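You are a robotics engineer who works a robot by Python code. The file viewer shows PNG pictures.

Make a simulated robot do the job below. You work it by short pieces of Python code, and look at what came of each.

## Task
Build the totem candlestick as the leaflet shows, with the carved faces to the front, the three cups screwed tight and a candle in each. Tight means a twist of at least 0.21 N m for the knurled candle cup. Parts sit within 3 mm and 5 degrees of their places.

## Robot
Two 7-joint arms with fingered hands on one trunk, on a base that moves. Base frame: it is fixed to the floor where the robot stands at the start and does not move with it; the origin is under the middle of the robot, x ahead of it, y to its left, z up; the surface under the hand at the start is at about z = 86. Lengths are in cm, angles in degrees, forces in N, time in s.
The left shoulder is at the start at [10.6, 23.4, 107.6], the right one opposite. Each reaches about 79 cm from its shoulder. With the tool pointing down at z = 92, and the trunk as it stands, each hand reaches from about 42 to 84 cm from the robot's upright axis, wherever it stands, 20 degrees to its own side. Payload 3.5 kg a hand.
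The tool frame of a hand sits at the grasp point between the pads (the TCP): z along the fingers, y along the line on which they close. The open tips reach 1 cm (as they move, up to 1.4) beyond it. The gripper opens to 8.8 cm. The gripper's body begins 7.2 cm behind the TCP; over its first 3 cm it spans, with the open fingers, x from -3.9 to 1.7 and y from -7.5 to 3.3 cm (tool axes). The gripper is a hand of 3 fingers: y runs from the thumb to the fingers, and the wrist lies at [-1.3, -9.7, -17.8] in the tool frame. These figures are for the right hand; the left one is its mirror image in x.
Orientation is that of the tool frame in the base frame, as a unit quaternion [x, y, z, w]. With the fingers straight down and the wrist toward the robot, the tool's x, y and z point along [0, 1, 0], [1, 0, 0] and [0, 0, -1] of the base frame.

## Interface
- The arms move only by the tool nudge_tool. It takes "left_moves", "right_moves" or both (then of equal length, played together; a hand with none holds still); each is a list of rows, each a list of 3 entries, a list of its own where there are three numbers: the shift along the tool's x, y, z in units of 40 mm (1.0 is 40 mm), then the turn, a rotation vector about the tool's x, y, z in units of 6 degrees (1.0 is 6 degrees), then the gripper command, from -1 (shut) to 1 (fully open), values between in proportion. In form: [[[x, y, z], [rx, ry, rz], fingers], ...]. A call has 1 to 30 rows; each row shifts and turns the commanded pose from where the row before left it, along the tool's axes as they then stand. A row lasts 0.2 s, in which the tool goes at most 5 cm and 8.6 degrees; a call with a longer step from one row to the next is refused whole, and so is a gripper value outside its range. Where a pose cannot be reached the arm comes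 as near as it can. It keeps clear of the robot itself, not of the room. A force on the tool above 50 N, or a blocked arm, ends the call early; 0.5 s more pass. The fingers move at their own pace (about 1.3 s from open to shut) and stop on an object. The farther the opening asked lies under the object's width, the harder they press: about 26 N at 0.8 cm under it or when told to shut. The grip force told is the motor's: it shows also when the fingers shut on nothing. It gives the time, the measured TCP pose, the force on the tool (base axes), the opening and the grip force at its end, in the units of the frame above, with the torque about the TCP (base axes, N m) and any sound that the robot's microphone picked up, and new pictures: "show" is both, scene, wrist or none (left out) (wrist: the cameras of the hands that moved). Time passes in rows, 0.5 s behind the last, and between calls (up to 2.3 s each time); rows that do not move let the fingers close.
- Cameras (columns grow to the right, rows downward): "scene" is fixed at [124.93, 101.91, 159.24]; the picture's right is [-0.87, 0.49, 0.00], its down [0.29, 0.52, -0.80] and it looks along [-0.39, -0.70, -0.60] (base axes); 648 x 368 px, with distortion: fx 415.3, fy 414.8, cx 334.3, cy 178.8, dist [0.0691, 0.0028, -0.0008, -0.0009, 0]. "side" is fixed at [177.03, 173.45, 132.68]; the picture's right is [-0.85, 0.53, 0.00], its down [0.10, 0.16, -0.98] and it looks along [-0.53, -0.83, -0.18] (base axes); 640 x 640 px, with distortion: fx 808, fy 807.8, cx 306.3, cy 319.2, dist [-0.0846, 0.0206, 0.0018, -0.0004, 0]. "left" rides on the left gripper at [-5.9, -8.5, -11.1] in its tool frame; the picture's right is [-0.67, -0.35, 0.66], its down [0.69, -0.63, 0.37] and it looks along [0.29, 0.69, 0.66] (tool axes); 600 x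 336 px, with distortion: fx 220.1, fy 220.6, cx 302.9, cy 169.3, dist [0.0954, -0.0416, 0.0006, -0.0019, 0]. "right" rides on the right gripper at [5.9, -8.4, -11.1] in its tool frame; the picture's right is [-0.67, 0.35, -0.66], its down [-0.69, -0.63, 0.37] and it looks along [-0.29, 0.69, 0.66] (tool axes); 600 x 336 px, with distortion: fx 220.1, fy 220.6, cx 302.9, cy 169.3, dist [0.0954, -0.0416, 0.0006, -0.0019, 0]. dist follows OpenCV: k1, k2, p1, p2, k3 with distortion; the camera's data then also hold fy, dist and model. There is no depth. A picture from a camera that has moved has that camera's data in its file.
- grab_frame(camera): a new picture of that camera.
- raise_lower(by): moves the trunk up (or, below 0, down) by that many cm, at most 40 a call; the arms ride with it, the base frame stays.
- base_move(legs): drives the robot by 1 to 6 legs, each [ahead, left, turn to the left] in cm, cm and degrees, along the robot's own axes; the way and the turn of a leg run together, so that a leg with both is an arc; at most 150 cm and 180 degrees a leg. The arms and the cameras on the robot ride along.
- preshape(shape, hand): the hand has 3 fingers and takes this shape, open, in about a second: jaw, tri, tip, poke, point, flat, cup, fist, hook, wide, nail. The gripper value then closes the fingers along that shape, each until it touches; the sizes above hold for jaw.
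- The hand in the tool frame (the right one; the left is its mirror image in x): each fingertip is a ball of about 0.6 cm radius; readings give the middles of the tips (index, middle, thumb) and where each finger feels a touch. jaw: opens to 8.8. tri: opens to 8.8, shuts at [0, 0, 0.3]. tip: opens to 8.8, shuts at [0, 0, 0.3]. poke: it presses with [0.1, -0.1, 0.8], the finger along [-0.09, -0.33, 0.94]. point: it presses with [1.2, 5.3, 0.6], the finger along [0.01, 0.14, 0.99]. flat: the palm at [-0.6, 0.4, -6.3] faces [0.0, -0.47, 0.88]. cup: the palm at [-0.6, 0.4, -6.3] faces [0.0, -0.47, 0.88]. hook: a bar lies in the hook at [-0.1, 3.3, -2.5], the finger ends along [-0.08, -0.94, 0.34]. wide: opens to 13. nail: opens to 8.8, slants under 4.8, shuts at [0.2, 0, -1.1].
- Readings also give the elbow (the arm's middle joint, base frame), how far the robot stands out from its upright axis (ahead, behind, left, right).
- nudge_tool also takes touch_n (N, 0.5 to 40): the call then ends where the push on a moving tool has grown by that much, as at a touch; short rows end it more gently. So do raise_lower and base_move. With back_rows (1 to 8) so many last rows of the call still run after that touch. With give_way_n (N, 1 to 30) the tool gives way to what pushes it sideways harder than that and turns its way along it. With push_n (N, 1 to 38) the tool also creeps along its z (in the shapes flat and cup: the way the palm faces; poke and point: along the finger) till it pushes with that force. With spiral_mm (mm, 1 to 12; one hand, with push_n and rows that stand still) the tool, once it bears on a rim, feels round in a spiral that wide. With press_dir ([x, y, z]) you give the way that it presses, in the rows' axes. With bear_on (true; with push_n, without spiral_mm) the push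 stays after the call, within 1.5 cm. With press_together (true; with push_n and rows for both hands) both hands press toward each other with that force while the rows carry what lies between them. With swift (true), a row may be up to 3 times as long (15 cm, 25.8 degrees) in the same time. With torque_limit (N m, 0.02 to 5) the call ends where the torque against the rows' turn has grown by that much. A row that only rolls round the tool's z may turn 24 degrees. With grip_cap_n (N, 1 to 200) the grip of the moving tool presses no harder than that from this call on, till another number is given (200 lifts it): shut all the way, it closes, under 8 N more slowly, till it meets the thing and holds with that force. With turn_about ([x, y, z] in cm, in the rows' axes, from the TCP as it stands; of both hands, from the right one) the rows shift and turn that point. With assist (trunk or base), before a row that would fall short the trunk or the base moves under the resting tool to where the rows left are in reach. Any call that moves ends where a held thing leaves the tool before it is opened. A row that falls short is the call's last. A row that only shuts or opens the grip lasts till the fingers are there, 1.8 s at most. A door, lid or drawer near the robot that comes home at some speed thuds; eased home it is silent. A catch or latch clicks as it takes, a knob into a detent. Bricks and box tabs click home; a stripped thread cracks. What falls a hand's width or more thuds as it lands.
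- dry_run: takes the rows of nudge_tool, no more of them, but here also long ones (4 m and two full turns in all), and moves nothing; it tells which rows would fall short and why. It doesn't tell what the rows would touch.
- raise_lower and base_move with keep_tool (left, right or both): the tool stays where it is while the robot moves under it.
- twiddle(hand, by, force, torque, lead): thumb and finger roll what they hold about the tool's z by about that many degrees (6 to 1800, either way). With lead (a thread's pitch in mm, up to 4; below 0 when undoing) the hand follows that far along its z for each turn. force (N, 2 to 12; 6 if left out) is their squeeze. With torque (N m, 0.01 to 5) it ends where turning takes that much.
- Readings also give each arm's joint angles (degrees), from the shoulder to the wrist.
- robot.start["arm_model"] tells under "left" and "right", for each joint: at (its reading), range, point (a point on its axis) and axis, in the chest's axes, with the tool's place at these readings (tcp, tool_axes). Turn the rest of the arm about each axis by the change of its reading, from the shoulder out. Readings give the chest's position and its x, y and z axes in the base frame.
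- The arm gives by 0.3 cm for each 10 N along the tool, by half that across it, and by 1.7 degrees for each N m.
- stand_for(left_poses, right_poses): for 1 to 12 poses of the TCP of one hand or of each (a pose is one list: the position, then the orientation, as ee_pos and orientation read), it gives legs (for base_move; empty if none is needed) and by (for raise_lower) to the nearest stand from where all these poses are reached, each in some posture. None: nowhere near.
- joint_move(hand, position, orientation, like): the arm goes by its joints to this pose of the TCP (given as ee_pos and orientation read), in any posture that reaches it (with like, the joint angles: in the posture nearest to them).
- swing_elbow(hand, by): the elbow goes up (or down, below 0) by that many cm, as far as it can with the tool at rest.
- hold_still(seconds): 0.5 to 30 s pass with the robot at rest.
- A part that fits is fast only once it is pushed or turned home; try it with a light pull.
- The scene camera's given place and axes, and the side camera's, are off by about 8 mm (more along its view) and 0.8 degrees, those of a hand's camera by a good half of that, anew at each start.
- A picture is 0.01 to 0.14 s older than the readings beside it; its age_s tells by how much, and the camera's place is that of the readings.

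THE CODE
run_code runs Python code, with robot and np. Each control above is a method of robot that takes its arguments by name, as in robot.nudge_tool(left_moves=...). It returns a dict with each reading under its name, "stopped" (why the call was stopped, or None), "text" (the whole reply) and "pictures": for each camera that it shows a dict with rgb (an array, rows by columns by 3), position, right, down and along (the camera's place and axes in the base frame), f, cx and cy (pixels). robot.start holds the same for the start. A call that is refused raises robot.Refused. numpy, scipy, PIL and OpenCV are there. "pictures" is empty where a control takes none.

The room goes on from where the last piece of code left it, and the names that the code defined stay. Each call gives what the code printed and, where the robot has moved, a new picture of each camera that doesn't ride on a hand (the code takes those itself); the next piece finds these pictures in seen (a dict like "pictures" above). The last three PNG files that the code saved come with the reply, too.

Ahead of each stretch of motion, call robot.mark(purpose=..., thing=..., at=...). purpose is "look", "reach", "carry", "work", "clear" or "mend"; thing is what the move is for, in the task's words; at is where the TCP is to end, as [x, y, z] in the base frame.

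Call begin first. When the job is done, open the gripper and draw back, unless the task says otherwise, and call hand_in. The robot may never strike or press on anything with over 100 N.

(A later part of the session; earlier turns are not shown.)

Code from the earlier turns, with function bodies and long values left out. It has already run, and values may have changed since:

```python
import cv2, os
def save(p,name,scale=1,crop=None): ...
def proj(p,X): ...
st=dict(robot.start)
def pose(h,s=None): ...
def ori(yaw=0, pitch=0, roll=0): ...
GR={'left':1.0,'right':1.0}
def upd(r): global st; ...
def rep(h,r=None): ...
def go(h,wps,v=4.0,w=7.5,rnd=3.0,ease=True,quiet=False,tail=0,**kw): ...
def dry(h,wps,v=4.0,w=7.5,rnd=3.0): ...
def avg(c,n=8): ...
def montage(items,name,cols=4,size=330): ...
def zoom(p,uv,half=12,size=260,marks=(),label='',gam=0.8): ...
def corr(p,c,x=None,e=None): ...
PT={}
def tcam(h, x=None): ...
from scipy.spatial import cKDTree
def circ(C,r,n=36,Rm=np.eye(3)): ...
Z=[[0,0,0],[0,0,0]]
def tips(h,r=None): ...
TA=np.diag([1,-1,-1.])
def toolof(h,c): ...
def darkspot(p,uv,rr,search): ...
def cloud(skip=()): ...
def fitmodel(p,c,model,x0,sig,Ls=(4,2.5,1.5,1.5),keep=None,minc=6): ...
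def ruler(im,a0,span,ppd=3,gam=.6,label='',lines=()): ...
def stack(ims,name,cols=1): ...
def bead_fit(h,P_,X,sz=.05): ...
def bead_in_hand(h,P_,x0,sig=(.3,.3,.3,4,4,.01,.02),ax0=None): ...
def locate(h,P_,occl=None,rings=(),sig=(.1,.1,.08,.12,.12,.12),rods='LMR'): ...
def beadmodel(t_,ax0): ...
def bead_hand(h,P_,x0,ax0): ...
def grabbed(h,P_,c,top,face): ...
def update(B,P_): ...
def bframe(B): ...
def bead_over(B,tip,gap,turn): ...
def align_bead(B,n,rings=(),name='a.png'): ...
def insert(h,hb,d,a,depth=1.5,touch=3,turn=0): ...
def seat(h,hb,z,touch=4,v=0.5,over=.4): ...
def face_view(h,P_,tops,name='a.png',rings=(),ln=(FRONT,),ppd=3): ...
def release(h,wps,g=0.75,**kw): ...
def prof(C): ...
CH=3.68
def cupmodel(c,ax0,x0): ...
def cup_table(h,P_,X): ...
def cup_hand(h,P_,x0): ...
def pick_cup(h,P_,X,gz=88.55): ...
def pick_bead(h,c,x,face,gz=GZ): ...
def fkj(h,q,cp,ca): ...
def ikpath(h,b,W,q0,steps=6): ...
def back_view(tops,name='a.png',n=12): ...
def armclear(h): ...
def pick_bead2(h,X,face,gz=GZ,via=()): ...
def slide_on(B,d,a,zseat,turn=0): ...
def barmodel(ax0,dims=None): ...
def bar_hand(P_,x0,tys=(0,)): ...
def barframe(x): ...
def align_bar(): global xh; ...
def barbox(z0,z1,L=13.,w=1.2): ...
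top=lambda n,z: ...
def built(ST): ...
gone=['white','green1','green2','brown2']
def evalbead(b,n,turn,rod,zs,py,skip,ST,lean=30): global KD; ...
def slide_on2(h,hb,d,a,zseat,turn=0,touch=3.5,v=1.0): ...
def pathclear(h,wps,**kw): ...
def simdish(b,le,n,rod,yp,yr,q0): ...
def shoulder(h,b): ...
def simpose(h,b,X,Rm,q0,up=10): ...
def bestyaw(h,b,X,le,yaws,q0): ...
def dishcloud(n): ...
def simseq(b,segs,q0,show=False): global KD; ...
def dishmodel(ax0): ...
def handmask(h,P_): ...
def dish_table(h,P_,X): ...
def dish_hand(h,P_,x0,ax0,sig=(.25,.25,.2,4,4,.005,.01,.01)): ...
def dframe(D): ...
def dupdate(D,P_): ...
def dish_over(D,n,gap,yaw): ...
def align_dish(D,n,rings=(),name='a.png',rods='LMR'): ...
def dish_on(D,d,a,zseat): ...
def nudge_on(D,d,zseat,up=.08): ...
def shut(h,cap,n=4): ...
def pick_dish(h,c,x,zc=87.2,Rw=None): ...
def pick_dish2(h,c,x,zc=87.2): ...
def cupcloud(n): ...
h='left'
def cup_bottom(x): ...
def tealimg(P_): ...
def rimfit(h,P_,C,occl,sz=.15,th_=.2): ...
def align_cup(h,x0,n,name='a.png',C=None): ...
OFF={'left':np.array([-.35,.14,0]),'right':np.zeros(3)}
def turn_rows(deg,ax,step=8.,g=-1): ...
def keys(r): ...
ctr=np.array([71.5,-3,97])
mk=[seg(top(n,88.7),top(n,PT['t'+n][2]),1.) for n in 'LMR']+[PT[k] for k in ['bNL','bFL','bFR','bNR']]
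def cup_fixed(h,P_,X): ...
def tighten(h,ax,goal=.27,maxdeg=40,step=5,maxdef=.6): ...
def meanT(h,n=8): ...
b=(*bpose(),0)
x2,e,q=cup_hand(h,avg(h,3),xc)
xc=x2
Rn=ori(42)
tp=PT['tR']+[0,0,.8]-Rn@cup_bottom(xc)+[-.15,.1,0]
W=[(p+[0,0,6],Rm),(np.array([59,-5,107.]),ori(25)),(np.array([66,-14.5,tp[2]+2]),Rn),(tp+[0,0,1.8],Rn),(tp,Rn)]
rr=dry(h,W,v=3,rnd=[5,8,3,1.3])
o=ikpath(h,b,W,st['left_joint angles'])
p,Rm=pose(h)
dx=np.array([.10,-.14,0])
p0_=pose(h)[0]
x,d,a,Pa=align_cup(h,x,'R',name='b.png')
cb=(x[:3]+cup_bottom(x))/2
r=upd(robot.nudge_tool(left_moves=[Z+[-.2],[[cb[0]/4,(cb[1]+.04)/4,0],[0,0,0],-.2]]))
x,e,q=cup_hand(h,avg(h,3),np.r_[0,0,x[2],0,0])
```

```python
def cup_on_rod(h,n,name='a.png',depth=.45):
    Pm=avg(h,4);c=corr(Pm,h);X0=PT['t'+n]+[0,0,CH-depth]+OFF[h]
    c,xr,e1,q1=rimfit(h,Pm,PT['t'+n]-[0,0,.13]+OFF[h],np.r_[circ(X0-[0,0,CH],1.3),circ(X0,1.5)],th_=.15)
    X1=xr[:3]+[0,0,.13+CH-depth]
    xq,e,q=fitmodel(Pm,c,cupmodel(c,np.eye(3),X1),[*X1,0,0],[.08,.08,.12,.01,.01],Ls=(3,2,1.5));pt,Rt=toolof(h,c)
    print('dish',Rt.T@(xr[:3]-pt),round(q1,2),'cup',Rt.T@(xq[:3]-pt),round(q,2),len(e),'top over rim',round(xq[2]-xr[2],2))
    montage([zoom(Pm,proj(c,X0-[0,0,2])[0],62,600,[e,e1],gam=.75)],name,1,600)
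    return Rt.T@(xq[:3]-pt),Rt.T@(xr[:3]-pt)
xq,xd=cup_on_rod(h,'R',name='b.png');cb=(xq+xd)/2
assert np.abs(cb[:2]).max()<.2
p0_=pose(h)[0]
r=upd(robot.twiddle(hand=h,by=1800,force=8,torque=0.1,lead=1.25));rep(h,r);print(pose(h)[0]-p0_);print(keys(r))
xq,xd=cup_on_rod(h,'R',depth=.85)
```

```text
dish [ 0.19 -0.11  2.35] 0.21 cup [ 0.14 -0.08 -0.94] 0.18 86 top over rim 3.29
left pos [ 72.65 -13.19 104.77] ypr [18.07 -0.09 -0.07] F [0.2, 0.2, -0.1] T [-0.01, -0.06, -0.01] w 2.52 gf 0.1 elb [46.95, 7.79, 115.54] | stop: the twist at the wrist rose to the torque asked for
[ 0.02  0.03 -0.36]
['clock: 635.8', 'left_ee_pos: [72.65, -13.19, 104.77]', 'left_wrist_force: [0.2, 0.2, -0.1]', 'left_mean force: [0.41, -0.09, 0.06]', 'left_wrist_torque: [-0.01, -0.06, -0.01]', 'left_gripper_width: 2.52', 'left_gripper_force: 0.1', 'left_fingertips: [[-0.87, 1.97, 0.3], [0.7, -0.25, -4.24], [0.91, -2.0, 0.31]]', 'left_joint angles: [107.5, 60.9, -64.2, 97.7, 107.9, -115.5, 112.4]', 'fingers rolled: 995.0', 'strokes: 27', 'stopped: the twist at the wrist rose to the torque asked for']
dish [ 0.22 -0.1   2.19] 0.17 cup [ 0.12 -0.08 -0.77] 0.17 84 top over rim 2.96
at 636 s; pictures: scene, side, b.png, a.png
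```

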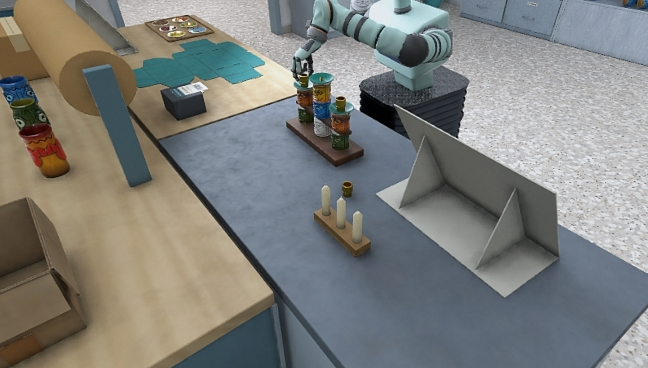

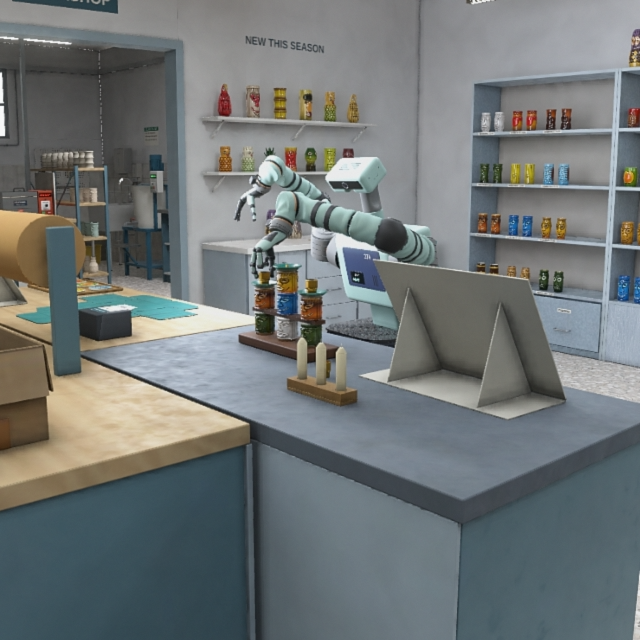

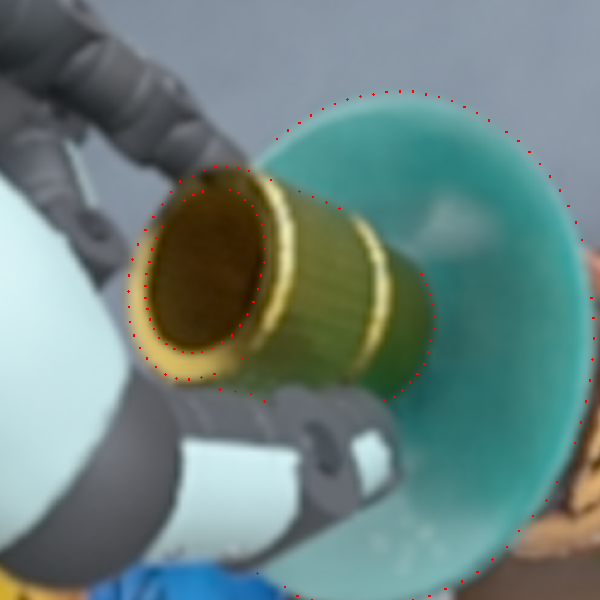

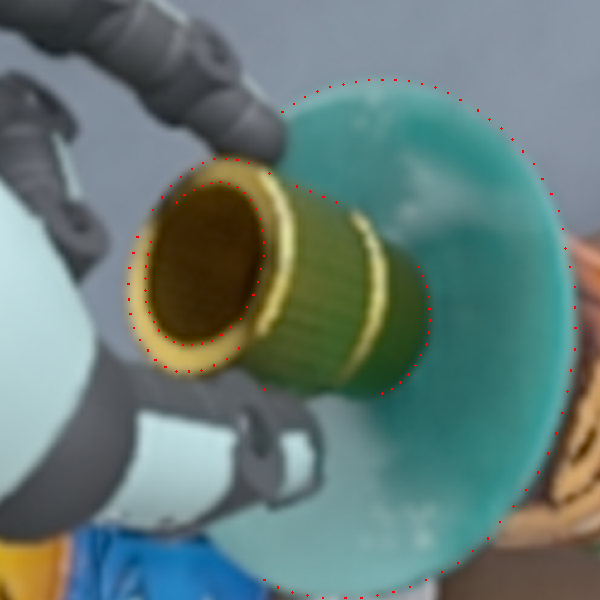

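```python
def tighten2(h,ax,goal=.255,maxdeg=50,maxdef=.55):
    f0=np.array(st[h+'_fingertips']);tot=0;last=0
    while tot<maxdeg:
        step=7 if last<.09 else 4 if last<.18 else 2.5
        r=upd(robot.nudge_tool(**{h+'_moves':turn_rows(step,ax,2.5)}));tot+=step
        F=np.array(st[h+'_wrist_force']);T=np.array(st[h+'_wrist_torque']);ft=np.array(st[h+'_fingertips']);df=ft[:,0]-f0[:,0];last=T[2]
        print(tot,'T',T,'F',F,'give',df,'w',st[h+'_gripper_width'],'gf',st[h+'_gripper_force'],r['stopped'],r.get('heard'))
        if r['stopped'] or np.abs(df).max()>maxdef or np.hypot(*F[:2])>5.5: return False
        if last>=goal-.01:
            m=(meanT(h,2)[2]*2+last)/3;print('mean',round(m,3))
            if m>=goal: return True
    return False
def jaw_on_cup(h,xq,cap=17):
    p,Rm=pose(h);dv=Rm@[xq[0]-.1,xq[1]+.05,xq[2]+.95]
    r=go(h,[(p+[0,0,1.8],Rm,0.2)],v=2,quiet=True)
    r=upd(robot.preshape(shape='jaw',hand=h));GR[h]=1
    p1=pose(h)[0];r=go(h,[(p1+dv-[0,0,1.8],Rm,0.0)],v=0.6)
    r=shut(h,cap);tips(h,r)
    x,e,q=cup_hand(h,avg(h,3),[.12,0,-.95,0,0]);print(x,q);return r,x
r,x=jaw_on_cup(h,xq)
assert all(t is not None for t in r['left_touch']) and abs(x[0]-.1)<.2
ok=tighten2(h,[.1,-.03]);print(ok)
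```

```text
left pos [ 72.59 -12.94 104.57] ypr [18.07 -0.09 -0.07] F [-0.4, 0.5, -0.1] T [0.0, 0.03, -0.02] w 4.71 gf 3.4 elb [47.07, 8.14, 115.76] | stop: None
left pos [ 72.55 -13.09 104.49] ypr [18.07 -0.09 -0.07] F [1.1, 0.1, 0.1] T [-0.01, 0.0, 0.0] w 2.09 gf 16.9 elb [46.88, 7.86, 115.61] | stop: None
tips tool [[-0.53, 1.62, 0.4], [0.92, 1.42, 0.33], [0.02, -1.79, 0.16]] base [[74.25, -13.09, 104.09], [73.61, -11.78, 104.16], [70.84, -13.63, 104.33]]
touch tool [[-0.4, 1.36, 0.38], [0.79, 1.17, 0.3], [0.08, -1.45, 0.22]] base [[73.97, -13.05, 104.11], [73.42, -11.98, 104.19], [71.15, -13.46, 104.27]]
[ 0.05 -0.12 -1.02 -0.02  0.23] 0.12936579121843095
7 T [ 0.05 -0.02  0.06] F [ 1.3  0.8 -1. ] give [-0.07  0.1  -0.1 ] w 1.88 gf 17.1 None None
14 T [0.02 0.   0.08] F [-0.5  1.9  0.4] give [-0.07  0.1  -0.29] w 1.84 gf 17.2 None None
21 T [ 0.   -0.02  0.13] F [-0.7  0.6 -0.2] give [-0.04  0.1  -0.19] w 1.83 gf 16.6 None None
25 T [ 0.01 -0.01  0.18] F [-0.3 -0.8 -0.2] give [-0.04  0.1  -0.11] w 1.84 gf 17.0 None None
27.5 T [ 0.   -0.02  0.16] F [-2.3 -0.3 -0.2] give [-0.04  0.1  -0.11] w 1.83 gf 16.9 None None
31.5 T [-0.02 -0.02  0.17] F [ 1.3 -1.9 -0.2] give [-0.04 -0.01  0.01] w 1.85 gf 17.3 None None
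35.5 T [-0.01  0.01  0.19] F [-1.6  0.   0.3] give [-0.04 -0.01  0.01] w 1.85 gf 17.0 None None
38.0 T [-0.01  0.    0.23] F [-2.6 -0.2 -2.5] give [-0.04 -0.01  0.01] w 1.86 gf 17.1 None None
40.5 T [-0.02 -0.02  0.17] F [-1.5 -1.9 -3.1] give [-0.04 -0.01  0.01] w 1.86 gf 17.0 None None
44.5 T [-0.01 -0.03  0.2 ] F [-0.9 -1.  -3.1] give [-0.04 -0.01  0.01] w 1.86 gf 16.6 None None
47.0 T [0.   0.03 0.19] F [-1.7 -1.  -0.2] give [-0.03 -0.01 -0.09] w 1.86 gf 16.6 None None
49.5 T [-0.01 -0.02  0.23] F [-0.7 -1.2  0.6] give [-0.03 -0.01 -0.21] w 1.86 gf 17.2 None None
52.0 T [-0.03 -0.03  0.21] F [-1.  -0.7  0.4] give [ 0.12 -0.01 -0.24] w 1.86 gf 17.2 None None
False
at 650 s; pictures: scene, side
```

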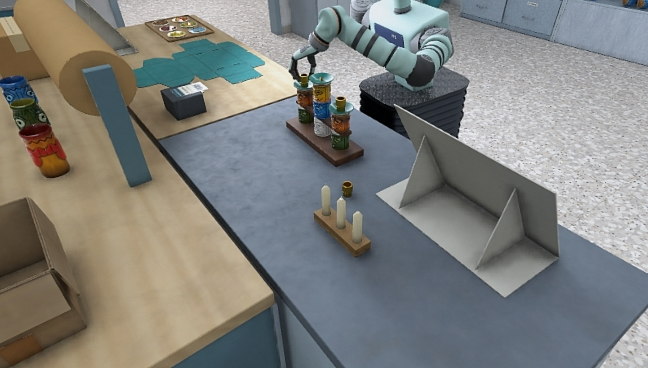

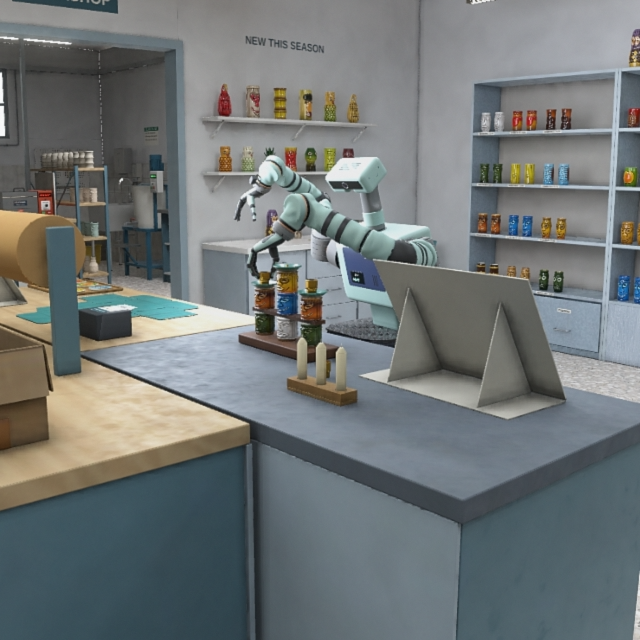

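```python
Pq0=avg(h,8);x0_,e,q=cup_hand(h,Pq0,x)
ok=tighten2(h,[.05,-.08],maxdeg=10);print(ok)
Pq1=avg(h,8);x1_,e,q=cup_hand(h,Pq1,x);print(x0_,x1_)
def knurl(P_,x_):
    t_=tcam(h);an=np.radians(np.linspace(-175,-55,480));zs=np.linspace(.4,2.1,120)
    X=np.stack([x_[0]+1.39*np.cos(an)[None]+0*zs[:,None],x_[1]+1.39*np.sin(an)[None]+0*zs[:,None],x_[2]+zs[:,None]+0*an[None]],-1)
    uv=proj(t_,X.reshape(-1,3)).reshape(120,480,2).astype(np.float32)
    im=cv2.remap(np.asarray(P_['rgb'],np.float32),uv[...,0],uv[...,1],cv2.INTER_CUBIC).mean(2)
    from scipy.ndimage import gaussian_filter as gf
    g=gf(im,(12,1))-gf(im,(12,14));return np.repeat(np.clip(128+g*40,0,255)[...,None],3,2).astype(np.uint8)
stack([knurl(Pq0,x0_),knurl(Pq1,x1_)],'a.png',1)
montage([zoom(P_,proj(tcam(h),x[:3]+[0,0,1.3])[0],36,640,gam=.7) for P_ in (Pq0,Pq1)],'b.png',2,640)
```

```text
7 T [0.03 0.02 0.23] F [-3.4 -1.1  0.9] give [ 0.   -0.13 -0.06] w 1.84 gf 16.7 None None
9.5 T [-0.04 -0.01  0.17] F [-2.6 -3.6 -0.1] give [ 0.   -0.13  0.02] w 1.82 gf 17.1 None None
13.5 T [-0.03 -0.01  0.21] F [-3.3 -2.8 -0.6] give [ 0.02 -0.13  0.02] w 1.83 gf 17.0 None None
False
[ 0.09 -0.19 -0.96  0.43 -0.  ] [ 0.2  -0.2  -0.91  1.56 -1.12]
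at 652 s; pictures: scene, side, a.png, b.png
```

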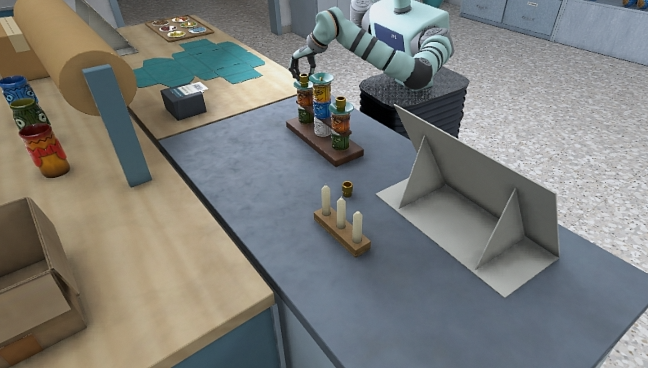

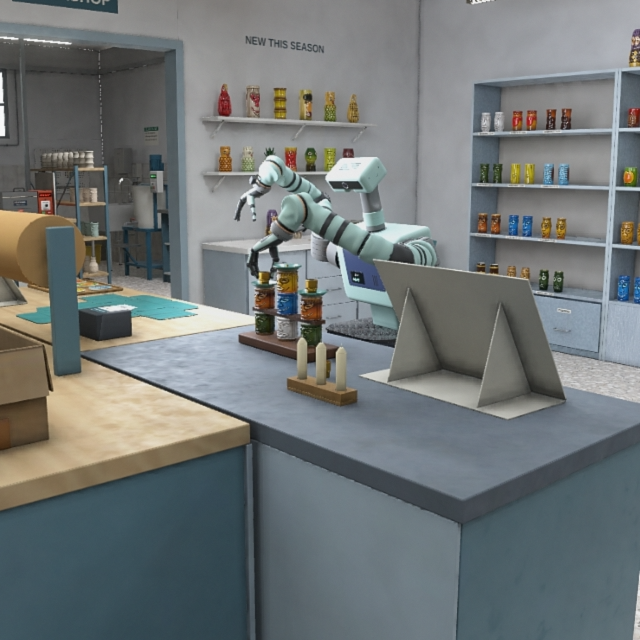

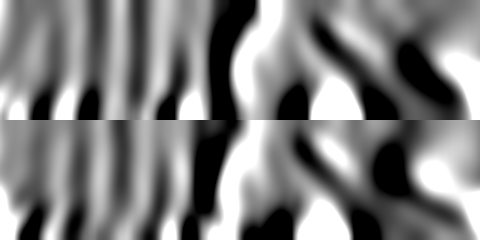

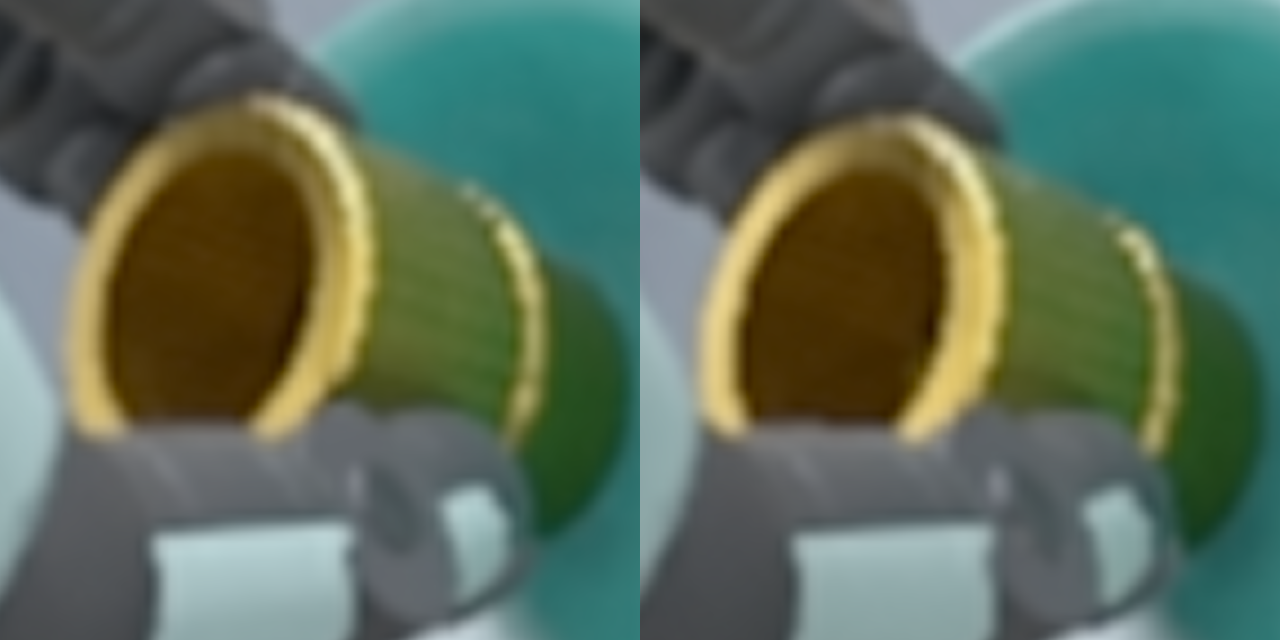

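```python
back_view({'brown R':top('R',101.3),'green R':top('R',94.75)},name='b.png')
D3=corr(avg('side',10),'side');S3=corr(avg('scene',10),'scene')
montage([zoom(D3,proj(D3,ctr)[0],62,660,[proj(D3,m) for m in mk]),zoom(S3,proj(S3,ctr)[0],55,660,[proj(S3,m) for m in mk])],'a.png',2,660)
rep(h);tips(h,r);print(st['left_touch'])
save(Pq1,'c.png',1.5)
```

```text
left pos [ 72.56 -13.3  104.61] ypr [-46.93   0.32  -0.13] F [-3.3, -2.8, -0.6] T [-0.03, -0.01, 0.21] w 1.83 gf 17.0 elb [46.7, 10.51, 109.13] | stop: None
tips tool [[-0.39, 1.41, 0.34], [0.78, 1.52, 0.22], [-0.2, -1.89, 0.28]] base [[73.24, -14.6, 104.28], [74.17, -13.88, 104.4], [71.12, -12.06, 104.32]]
touch tool [[-0.4, 1.36, 0.38], [0.79, 1.17, 0.3], [0.08, -1.45, 0.22]] base [[73.2, -14.57, 104.24], [73.94, -13.62, 104.31], [71.63, -12.19, 104.38]]
[[-0.44, 1.19, 0.4], [0.72, 1.27, 0.35], [-0.14, -1.51, 0.29]]
at 652 s; pictures: b.png, a.png, c.png
```

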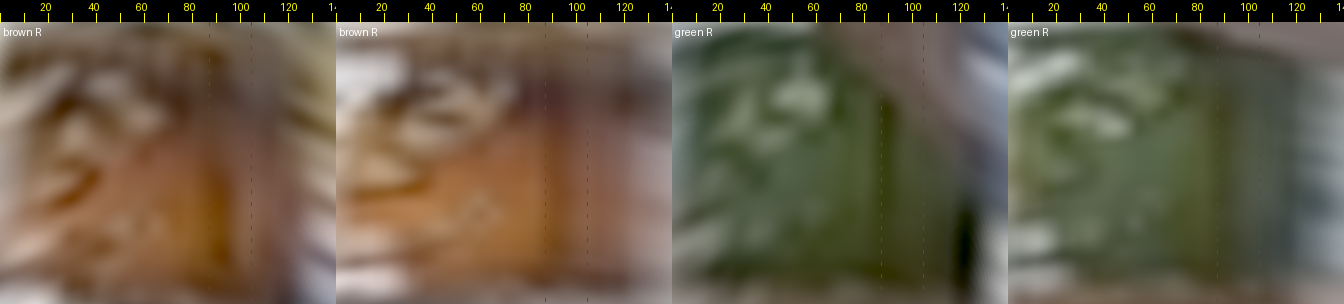

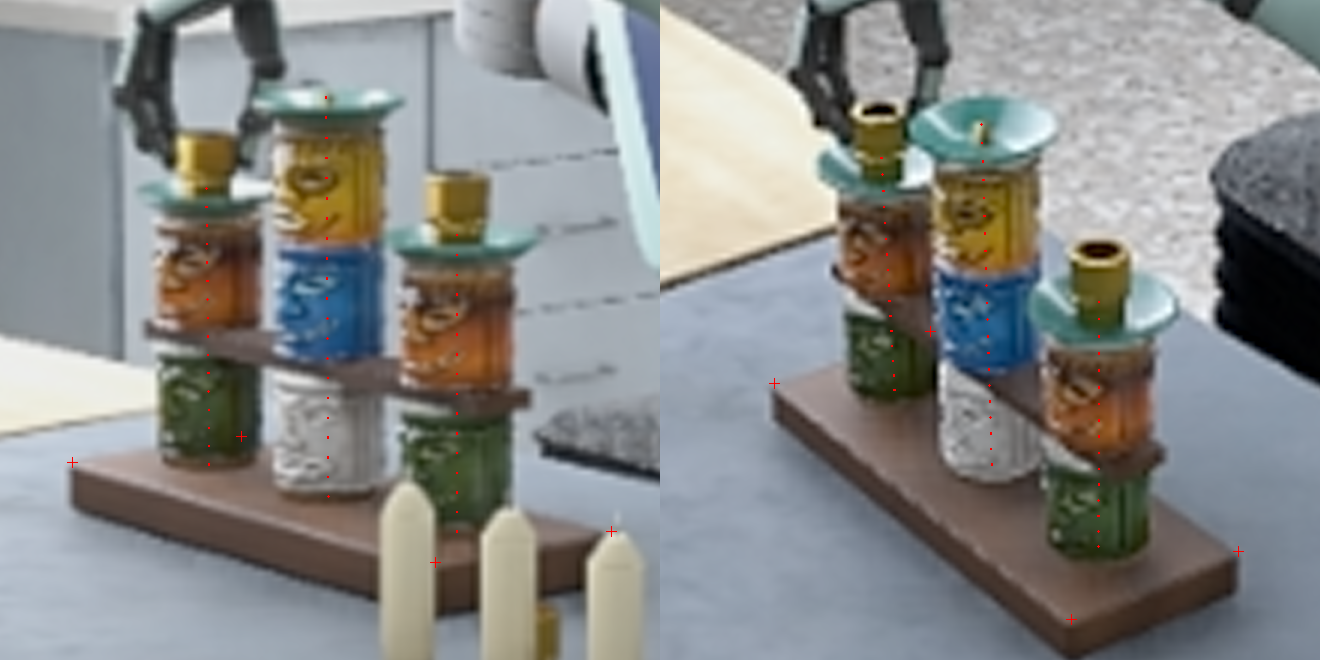

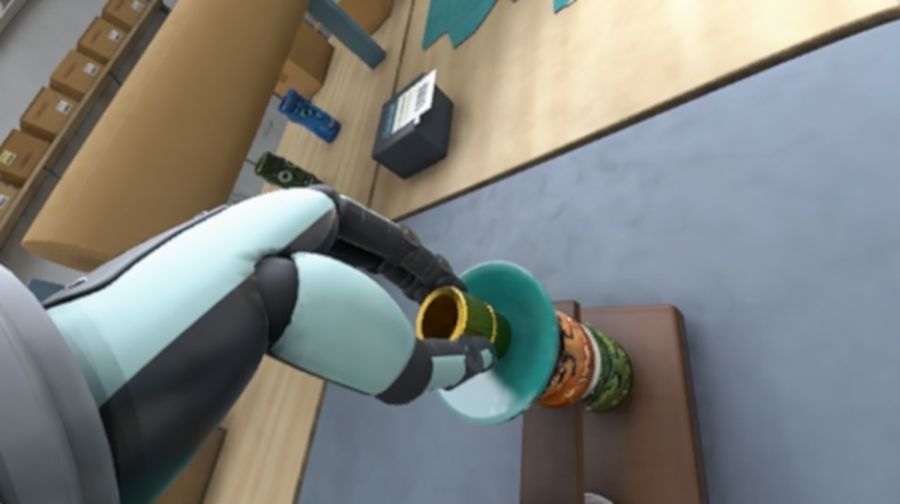

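```python
def kprof(P_,x_):
    from scipy.ndimage import gaussian_filter as gf
    t_=tcam(h);an=np.radians(np.linspace(-190,-110,320));zs=np.linspace(.55,1.75,80)
    X=np.stack([x_[0]+1.39*np.cos(an)[None]+0*zs[:,None],x_[1]+1.39*np.sin(an)[None]+0*zs[:,None],x_[2]+zs[:,None]+0*an[None]],-1)
    uv=proj(t_,X.reshape(-1,3)).reshape(80,320,2).astype(np.float32)
    im=cv2.remap(np.asarray(P_['rgb'],np.float32),uv[...,0],uv[...,1],cv2.INTER_CUBIC).mean(2).mean(0)
    return gf(im,2)-gf(im,16)
def cupfix(P_,x_):
    t_=tcam(h);return fitmodel(P_,t_,cupmodel(t_,TA,np.array(x_)),[x_[0],x_[1],-.95,0,0],[.25,.25,.01,.01,.01],Ls=(3,2,1.5))[0]
seq=[]
def snap(lab):
    P_=avg(h,8);xx=cupfix(P_,x);pr=kprof(P_,xx);seq.append((P_,xx,pr));an=np.linspace(-190,-110,320);w=np.exp(-((an+152)/13)**2)
    z=(pr*w*np.exp(-2j*np.pi*an/10)).sum();print(lab,'T',st['left_wrist_torque'],'F',st['left_wrist_force'],'cup',xx[:2],'knurl phase deg',round(-np.angle(z)/2/np.pi*10,1),'amp',round(abs(z)/w.sum(),2),'tips x',np.array(st['left_fingertips'])[:,0])
snap('start')
r=upd(robot.nudge_tool(left_moves=[[[-.15/4,0,0],[0,0,0],-1]]));snap('eased')
for i in range(3):
    r=upd(robot.nudge_tool(left_moves=turn_rows(3,[.05,-.08],3)));snap(f'+{3*i+3}')
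    if st['left_wrist_torque'][2]>.3 or np.hypot(*st['left_wrist_force'][:2])>5.5: break
stack([np.repeat(np.repeat(np.clip(128+s[2]*60,0,255)[None,:,None],3,2),50,0).repeat(3,1).astype(np.uint8) for s in seq],'a.png',1)
```

```text
start T [-0.03, -0.01, 0.21] F [-3.3, -2.8, -0.6] cup [ 0.21 -0.27] knurl phase deg -2.6 amp 0.72 tips x [-0.39  0.78 -0.2 ]
eased T [-0.02, 0.01, 0.21] F [-1.0, -2.3, 0.5] cup [ 0.25 -0.25] knurl phase deg -2.2 amp 0.65 tips x [-0.39  0.78 -0.07]
+3 T [-0.07, 0.02, 0.25] F [-2.7, -3.9, 0.0] cup [ 0.29 -0.26] knurl phase deg -2.5 amp 0.55 tips x [-0.39  0.78 -0.09]
+6 T [-0.01, -0.01, 0.24] F [-3.5, -3.1, -0.4] cup [ 0.31 -0.23] knurl phase deg -2.7 amp 0.48 tips x [-0.39  0.78 -0.09]
+9 T [-0.04, 0.0, 0.24] F [-2.8, -3.0, 0.0] cup [ 0.31 -0.24] knurl phase deg -3.0 amp 0.37 tips x [-0.39  0.78 -0.06]
at 654 s; pictures: scene, side, a.png
```

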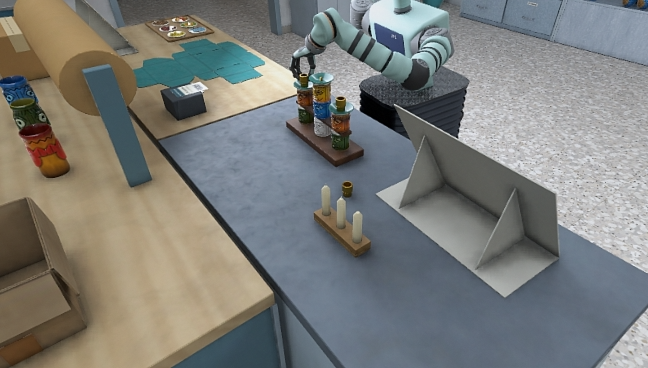

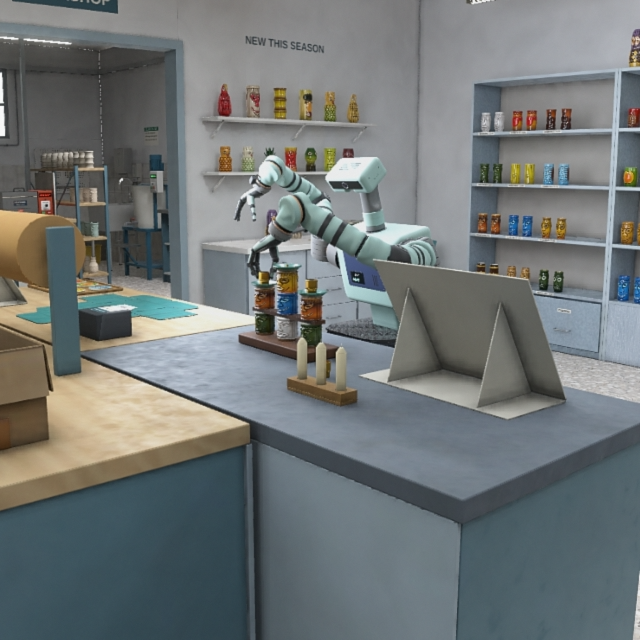

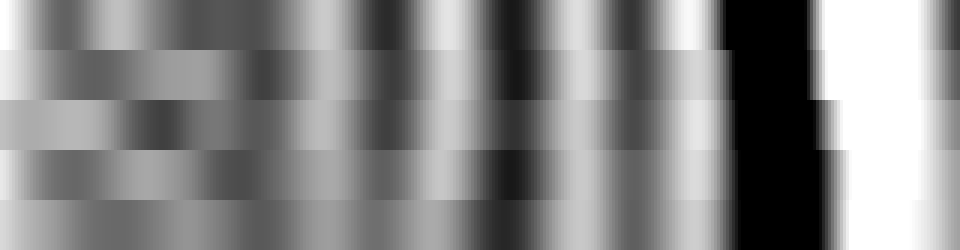

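```python
rows=[Z+[0.0]]+turn_rows(-66,[.15,-.1],16.5,0.0)
r=upd(robot.nudge_tool(left_moves=rows));GR[h]=0.0;rep(h,r)
xq,xd=cup_on_rod(h,'R',depth=.9);dv=np.array([xq[0]-.1,xq[1]+.05,0])
if np.hypot(*dv[:2])>.1: r=upd(robot.nudge_tool(left_moves=[[(dv/4).tolist(),[0,0,0],0.0]]))
r=shut(h,19);tips(h,r);x=np.r_[.1,-.05,-.95,0,0];seq=[];snap('0')
def tighten3(h,ax,goal=.275,maxdeg=48,first=(6,6,4)):
    tot=0;Ts=[];k=0
    while tot<maxdeg:
        step=first[k] if k<len(first) else 4;k+=1
        r=upd(robot.nudge_tool(**{h+'_moves':turn_rows(step,ax,3)}));tot+=step;snap(f'+{tot}');Ts.append(st[h+'_wrist_torque'][2])
        if r['stopped'] or r.get('heard'): print(r['stopped'],r.get('heard'));return False
        if np.hypot(*st[h+'_wrist_force'][:2])>5.5 or abs(st[h+'_fingertips'][2][0])>.6: return False
        if Ts[-1]>=.33 or (len(Ts)>2 and np.mean(Ts[-2:])>=goal): return True
    return False
ok=tighten3(h,[.1,-.08]);print(ok)
```

```text
left pos [ 72.72 -13.23 104.72] ypr [ 9.98  0.16 -0.01] F [0.3, -1.2, 0.9] T [0.03, 0.01, 0.04] w 4.37 gf 0.1 elb [46.5, 8.97, 115.06] | stop: None
dish [ 0.33 -0.2   1.99] 0.28 cup [ 0.27 -0.14 -0.9 ] 0.13 91 top over rim 2.9
left pos [ 72.7  -13.17 104.57] ypr [ 9.98  0.16 -0.01] F [1.5, -0.7, 0.0] T [-0.03, 0.01, 0.05] w 1.92 gf 19.1 elb [46.49, 8.96, 115.04] | stop: None
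tips tool [[-0.57, 1.5, 0.41], [0.99, 1.52, 0.32], [-0.11, -1.81, 0.25]] base [[74.28, -13.47, 104.16], [74.03, -11.93, 104.25], [70.94, -13.59, 104.31]]
touch tool [[-0.51, 1.17, 0.43], [0.64, 1.15, 0.27], [0.03, -1.51, 0.28]] base [[73.94, -13.47, 104.14], [73.72, -12.34, 104.3], [71.21, -13.4, 104.29]]
0 T [-0.03, 0.01, 0.05] F [1.5, -0.7, 0.0] cup [ 0.05 -0.14] knurl phase deg 1.8 amp 0.81 tips x [-0.57  0.99 -0.11]
+6 T [0.0, -0.05, 0.04] F [2.5, 0.8, -0.1] cup [ 0.06 -0.18] knurl phase deg -3.3 amp 0.8 tips x [-0.37  0.96 -0.13]
+12 T [-0.01, -0.04, 0.16] F [0.0, -0.2, -0.1] cup [ 0.07 -0.18] knurl phase deg 2.7 amp 0.58 tips x [-0.35  0.96 -0.25]
+16 T [0.0, -0.1, 0.2] F [3.6, 0.1, 0.5] cup [ 0.07 -0.13] knurl phase deg -1.6 amp 0.75 tips x [-0.35  0.97 -0.25]
+20 T [-0.02, -0.04, 0.23] F [3.2, 1.4, 0.0] cup [-0.02 -0.11] knurl phase deg -3.8 amp 0.56 tips x [-0.44  0.97  0.23]
+24 T [0.04, -0.03, 0.25] F [3.3, 2.9, 0.1] cup [-0.04 -0.15] knurl phase deg -4.7 amp 0.45 tips x [-0.44  0.97  0.23]
+28 T [0.03, -0.08, 0.29] F [2.9, 3.1, -0.3] cup [-0.13 -0.15] knurl phase deg 2.4 amp 0.69 tips x [-0.39  0.97  0.08]
+32 T [-0.02, -0.05, 0.25] F [2.4, 2.5, -0.1] cup [-0.15 -0.17] knurl phase deg 1.1 amp 0.68 tips x [-0.38  0.97  0.02]
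+36 T [-0.01, -0.06, 0.23] F [2.9, 2.6, 1.2] cup [-0.1  -0.18] knurl phase deg 3.1 amp 0.57 tips x [-0.49  0.97  0.07]
+40 T [-0.01, -0.05, 0.27] F [5.6, 1.5, 1.4] cup [-0.15 -0.15] knurl phase deg 0.3 amp 0.65 tips x [-0.45  0.97 -0.02]
False
at 667 s; pictures: scene, side, a.png
```

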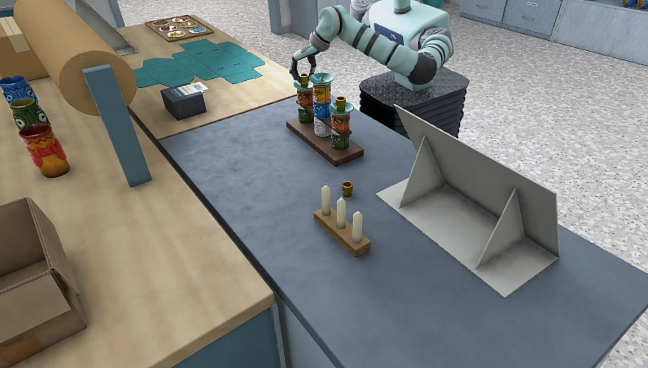

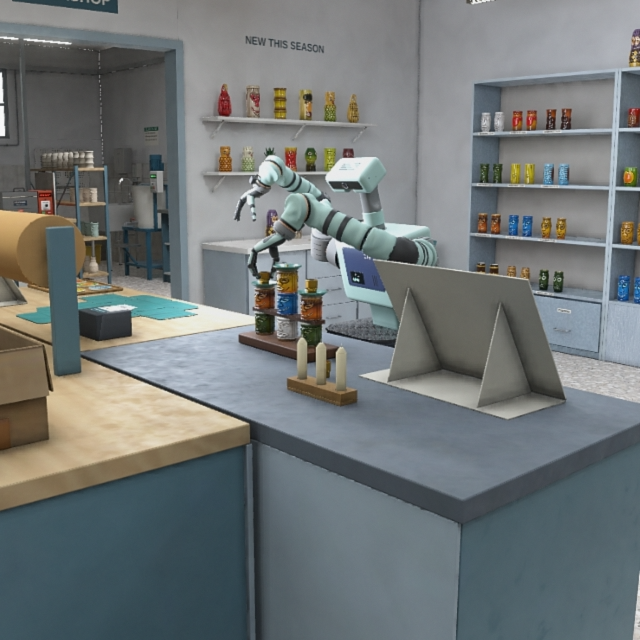

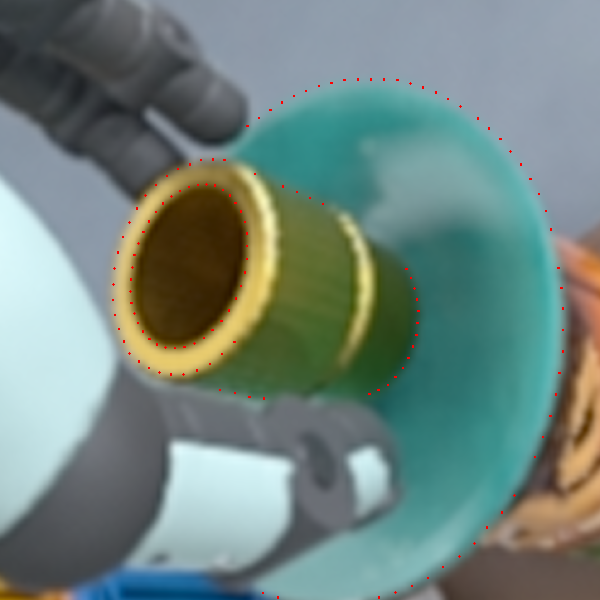

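```python
KD=cKDTree(np.concatenate([cloud(gone),built({'L':101.3,'M':106.8,'R':101.3})]+[dishcloud(k) for k in 'LMR']+[cupcloud(k) for k in 'LR']))
p,Rm=pose(h);X=np.array([*PT['cup2'][:2],88.9])
for yaw in (36,42,48):
    Rw=ori(yaw);W=[(p+[0,0,9],Rm,0.2),(np.array([76,8,114.]),ori(yaw-10),0.4),(X+[0,-1,20],Rw,0.6),(X+[0,0,10],Rw,0.8),(X+[0,0,4.5],Rw,0.8),(X,Rw,0.1)]
    pathclear(h,W,rnd=[3,8,5,1,1]);dry(h,W,rnd=[3,8,5,1,1])
    for o in ikpath(h,b,[w[:2] for w in W],st['left_joint angles']): print(*o)
```

```text
hand clearance [(4.2, 6), (7.5, 6), (10.0, 6), (9.3, 6), (8.4, 6), (8.1, 6), (8.4, 6), (9.4, 6), (10.4, 5), (10.9, 5), (12.0, 5), (11.9, 5), (11.9, 2), (9.0, 2), (6.3, 2), (4.6, 1), (3.6, 1), (3.6, 0), (3.7, 4), (4.3, 4)]
20 every row is in reach
left fingertips at the last pose, as now bent (base frame): [[80.3, 25.3, 88.3], [79.3, 26.2, 88.4], [77.3, 23.6, 88.5]]
0.0 15.1 [ 47.   9. 116.] [ 106.   62.  -47.   82.  123. -105.   48.]
0.0 18.1 [ 43.  12. 117.] [ 110.   73.  -59.   70.  108. -113.   79.]
0.0 11.8 [ 45.  11. 116.] [105.  69. -58.  36.  94. -96.  51.]
0.0 4.8 [ 42.  15. 111.] [ 90.  74. -58.  50.  93. -83.  56.]
0.0 3.9 [ 42.  15. 109.] [ 83.  75. -59.  53.  90. -76.  57.]
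0.0 4.0 [ 42.  16. 107.] [ 79.  73. -60.  54.  88. -69.  58.]
hand clearance [(4.2, 6), (7.4, 6), (10.0, 6), (9.5, 6), (8.5, 6), (8.1, 6), (8.2, 6), (8.8, 6), (9.9, 6), (10.4, 5), (10.8, 5), (12.0, 5), (11.9, 5), (11.8, 3), (9.2, 2), (6.5, 2), (5.2, 1), (4.2, 1), (4.6, 0), (4.1, 4), (4.5, 6)]
21 every row is in reach
left fingertips at the last pose, as now bent (base frame): [[80.3, 25.5, 88.2], [79.2, 26.3, 88.3], [77.4, 23.5, 88.5]]
0.0 15.1 [ 47.   9. 116.] [ 106.   62.  -47.   82.  123. -105.   48.]
0.0 17.8 [ 43.  12. 118.] [ 112.   72.  -62.   70.  108. -116.   86.]
0.0 12.3 [ 45.  11. 116.] [106.  68. -60.  36.  93. -97.  59.]
0.0 5.6 [ 43.  14. 111.] [ 92.  74. -61.  50.  92. -85.  63.]
0.0 4.8 [ 42.  15. 109.] [ 85.  74. -62.  53.  89. -78.  65.]
0.0 4.9 [ 42.  15. 107.] [ 81.  73. -63.  54.  86. -72.  66.]
hand clearance [(4.2, 6), (7.4, 6), (9.9, 6), (9.6, 6), (8.7, 6), (8.1, 6), (8.1, 6), (8.4, 6), (9.3, 6), (10.2, 5), (10.4, 5), (10.7, 5), (11.9, 5), (11.8, 5), (11.5, 3), (9.4, 2), (6.8, 2), (5.7, 2), (4.9, 1), (4.8, 6), (4.5, 4), (4.0, 0)]
22 every row is in reach
left fingertips at the last pose, as now bent (base frame): [[80.2, 25.6, 88.2], [79.0, 26.3, 88.3], [77.5, 23.3, 88.4]]
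0.0 15.1 [ 47.   9. 116.] [ 106.   62.  -47.   82.  123. -105.   48.]
0.0 17.5 [ 43.  11. 118.] [ 113.   71.  -65.   69.  109. -119.   94.]
0.0 12.8 [ 46.  10. 116.] [108.  67. -63.  34.  92. -99.  65.]
0.0 6.4 [ 43.  14. 111.] [ 93.  73. -64.  49.  91. -88.  71.]
0.0 5.7 [ 43.  15. 109.] [ 87.  73. -65.  53.  88. -81.  73.]
0.0 4.2 [ 43.  15. 107.] [ 83.  72. -66.  54.  86. -75.  74.]
at 667 s; pictures: scene, side
```

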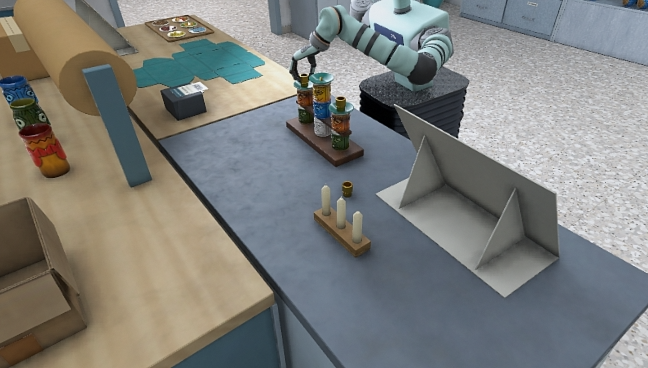

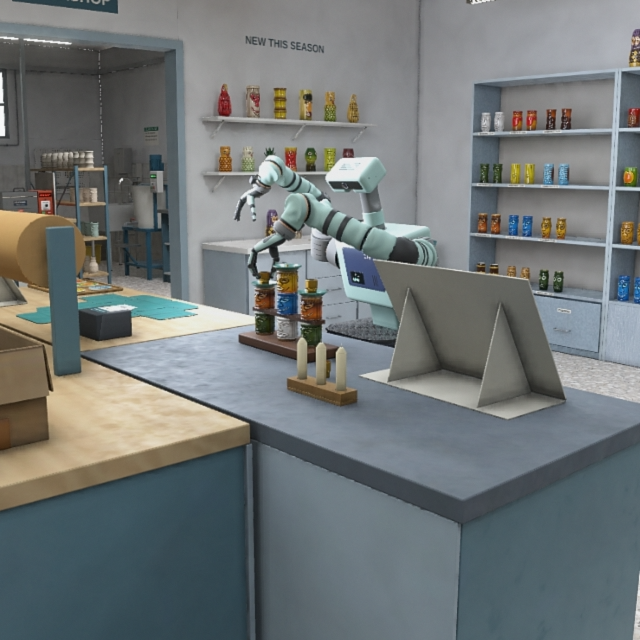

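```python
robot.mark(purpose='clear',thing='candle cup',at=(p+[0,0,9]).tolist())
r=upd(robot.nudge_tool(left_moves=[Z+[0.1]]));GR[h]=0.1;rep(h,r)
Rw=ori(43);p,Rm=pose(h)
robot.mark(purpose='reach',thing='candle cup',at=X.tolist())
r=go(h,[(p+[0,0,9],Rm,0.2),(np.array([76,8,114.]),ori(33),0.4),(X+[0,-1,20],Rw,0.6),(X+[0,0,13],Rw,0.8)],rnd=[3,8,5],v=3.5);armclear(h)
Pv=avg(h,3);save(Pv,'b.png',1.5)
Sc=avg('scene',3);Sd=avg('side',3);montage([zoom(Sc,[365,130],75,640),zoom(Sd,[345,310],85,640)],'a.png',2,640)
```

```text
left pos [ 72.7  -12.96 104.67] ypr [-29.17   0.21   0.14] F [0.3, -0.9, 0.0] T [0.01, -0.03, -0.02] w 4.77 gf 0.1 elb [45.75, 11.0, 111.08] | stop: None
left pos [ 79.29  24.65 101.68] ypr [41.74 -0.21 -0.09] F [-0.4, 1.0, -0.5] T [0.0, 0.0, 0.03] w 7.82 gf 0.0 elb [43.69, 13.13, 112.24] | stop: None
arm clearance 7.3 at [ 67.39  18.36 118.65] to [ 67.7   28.57 112.41]
at 674 s; pictures: scene, side, b.png, a.png
```

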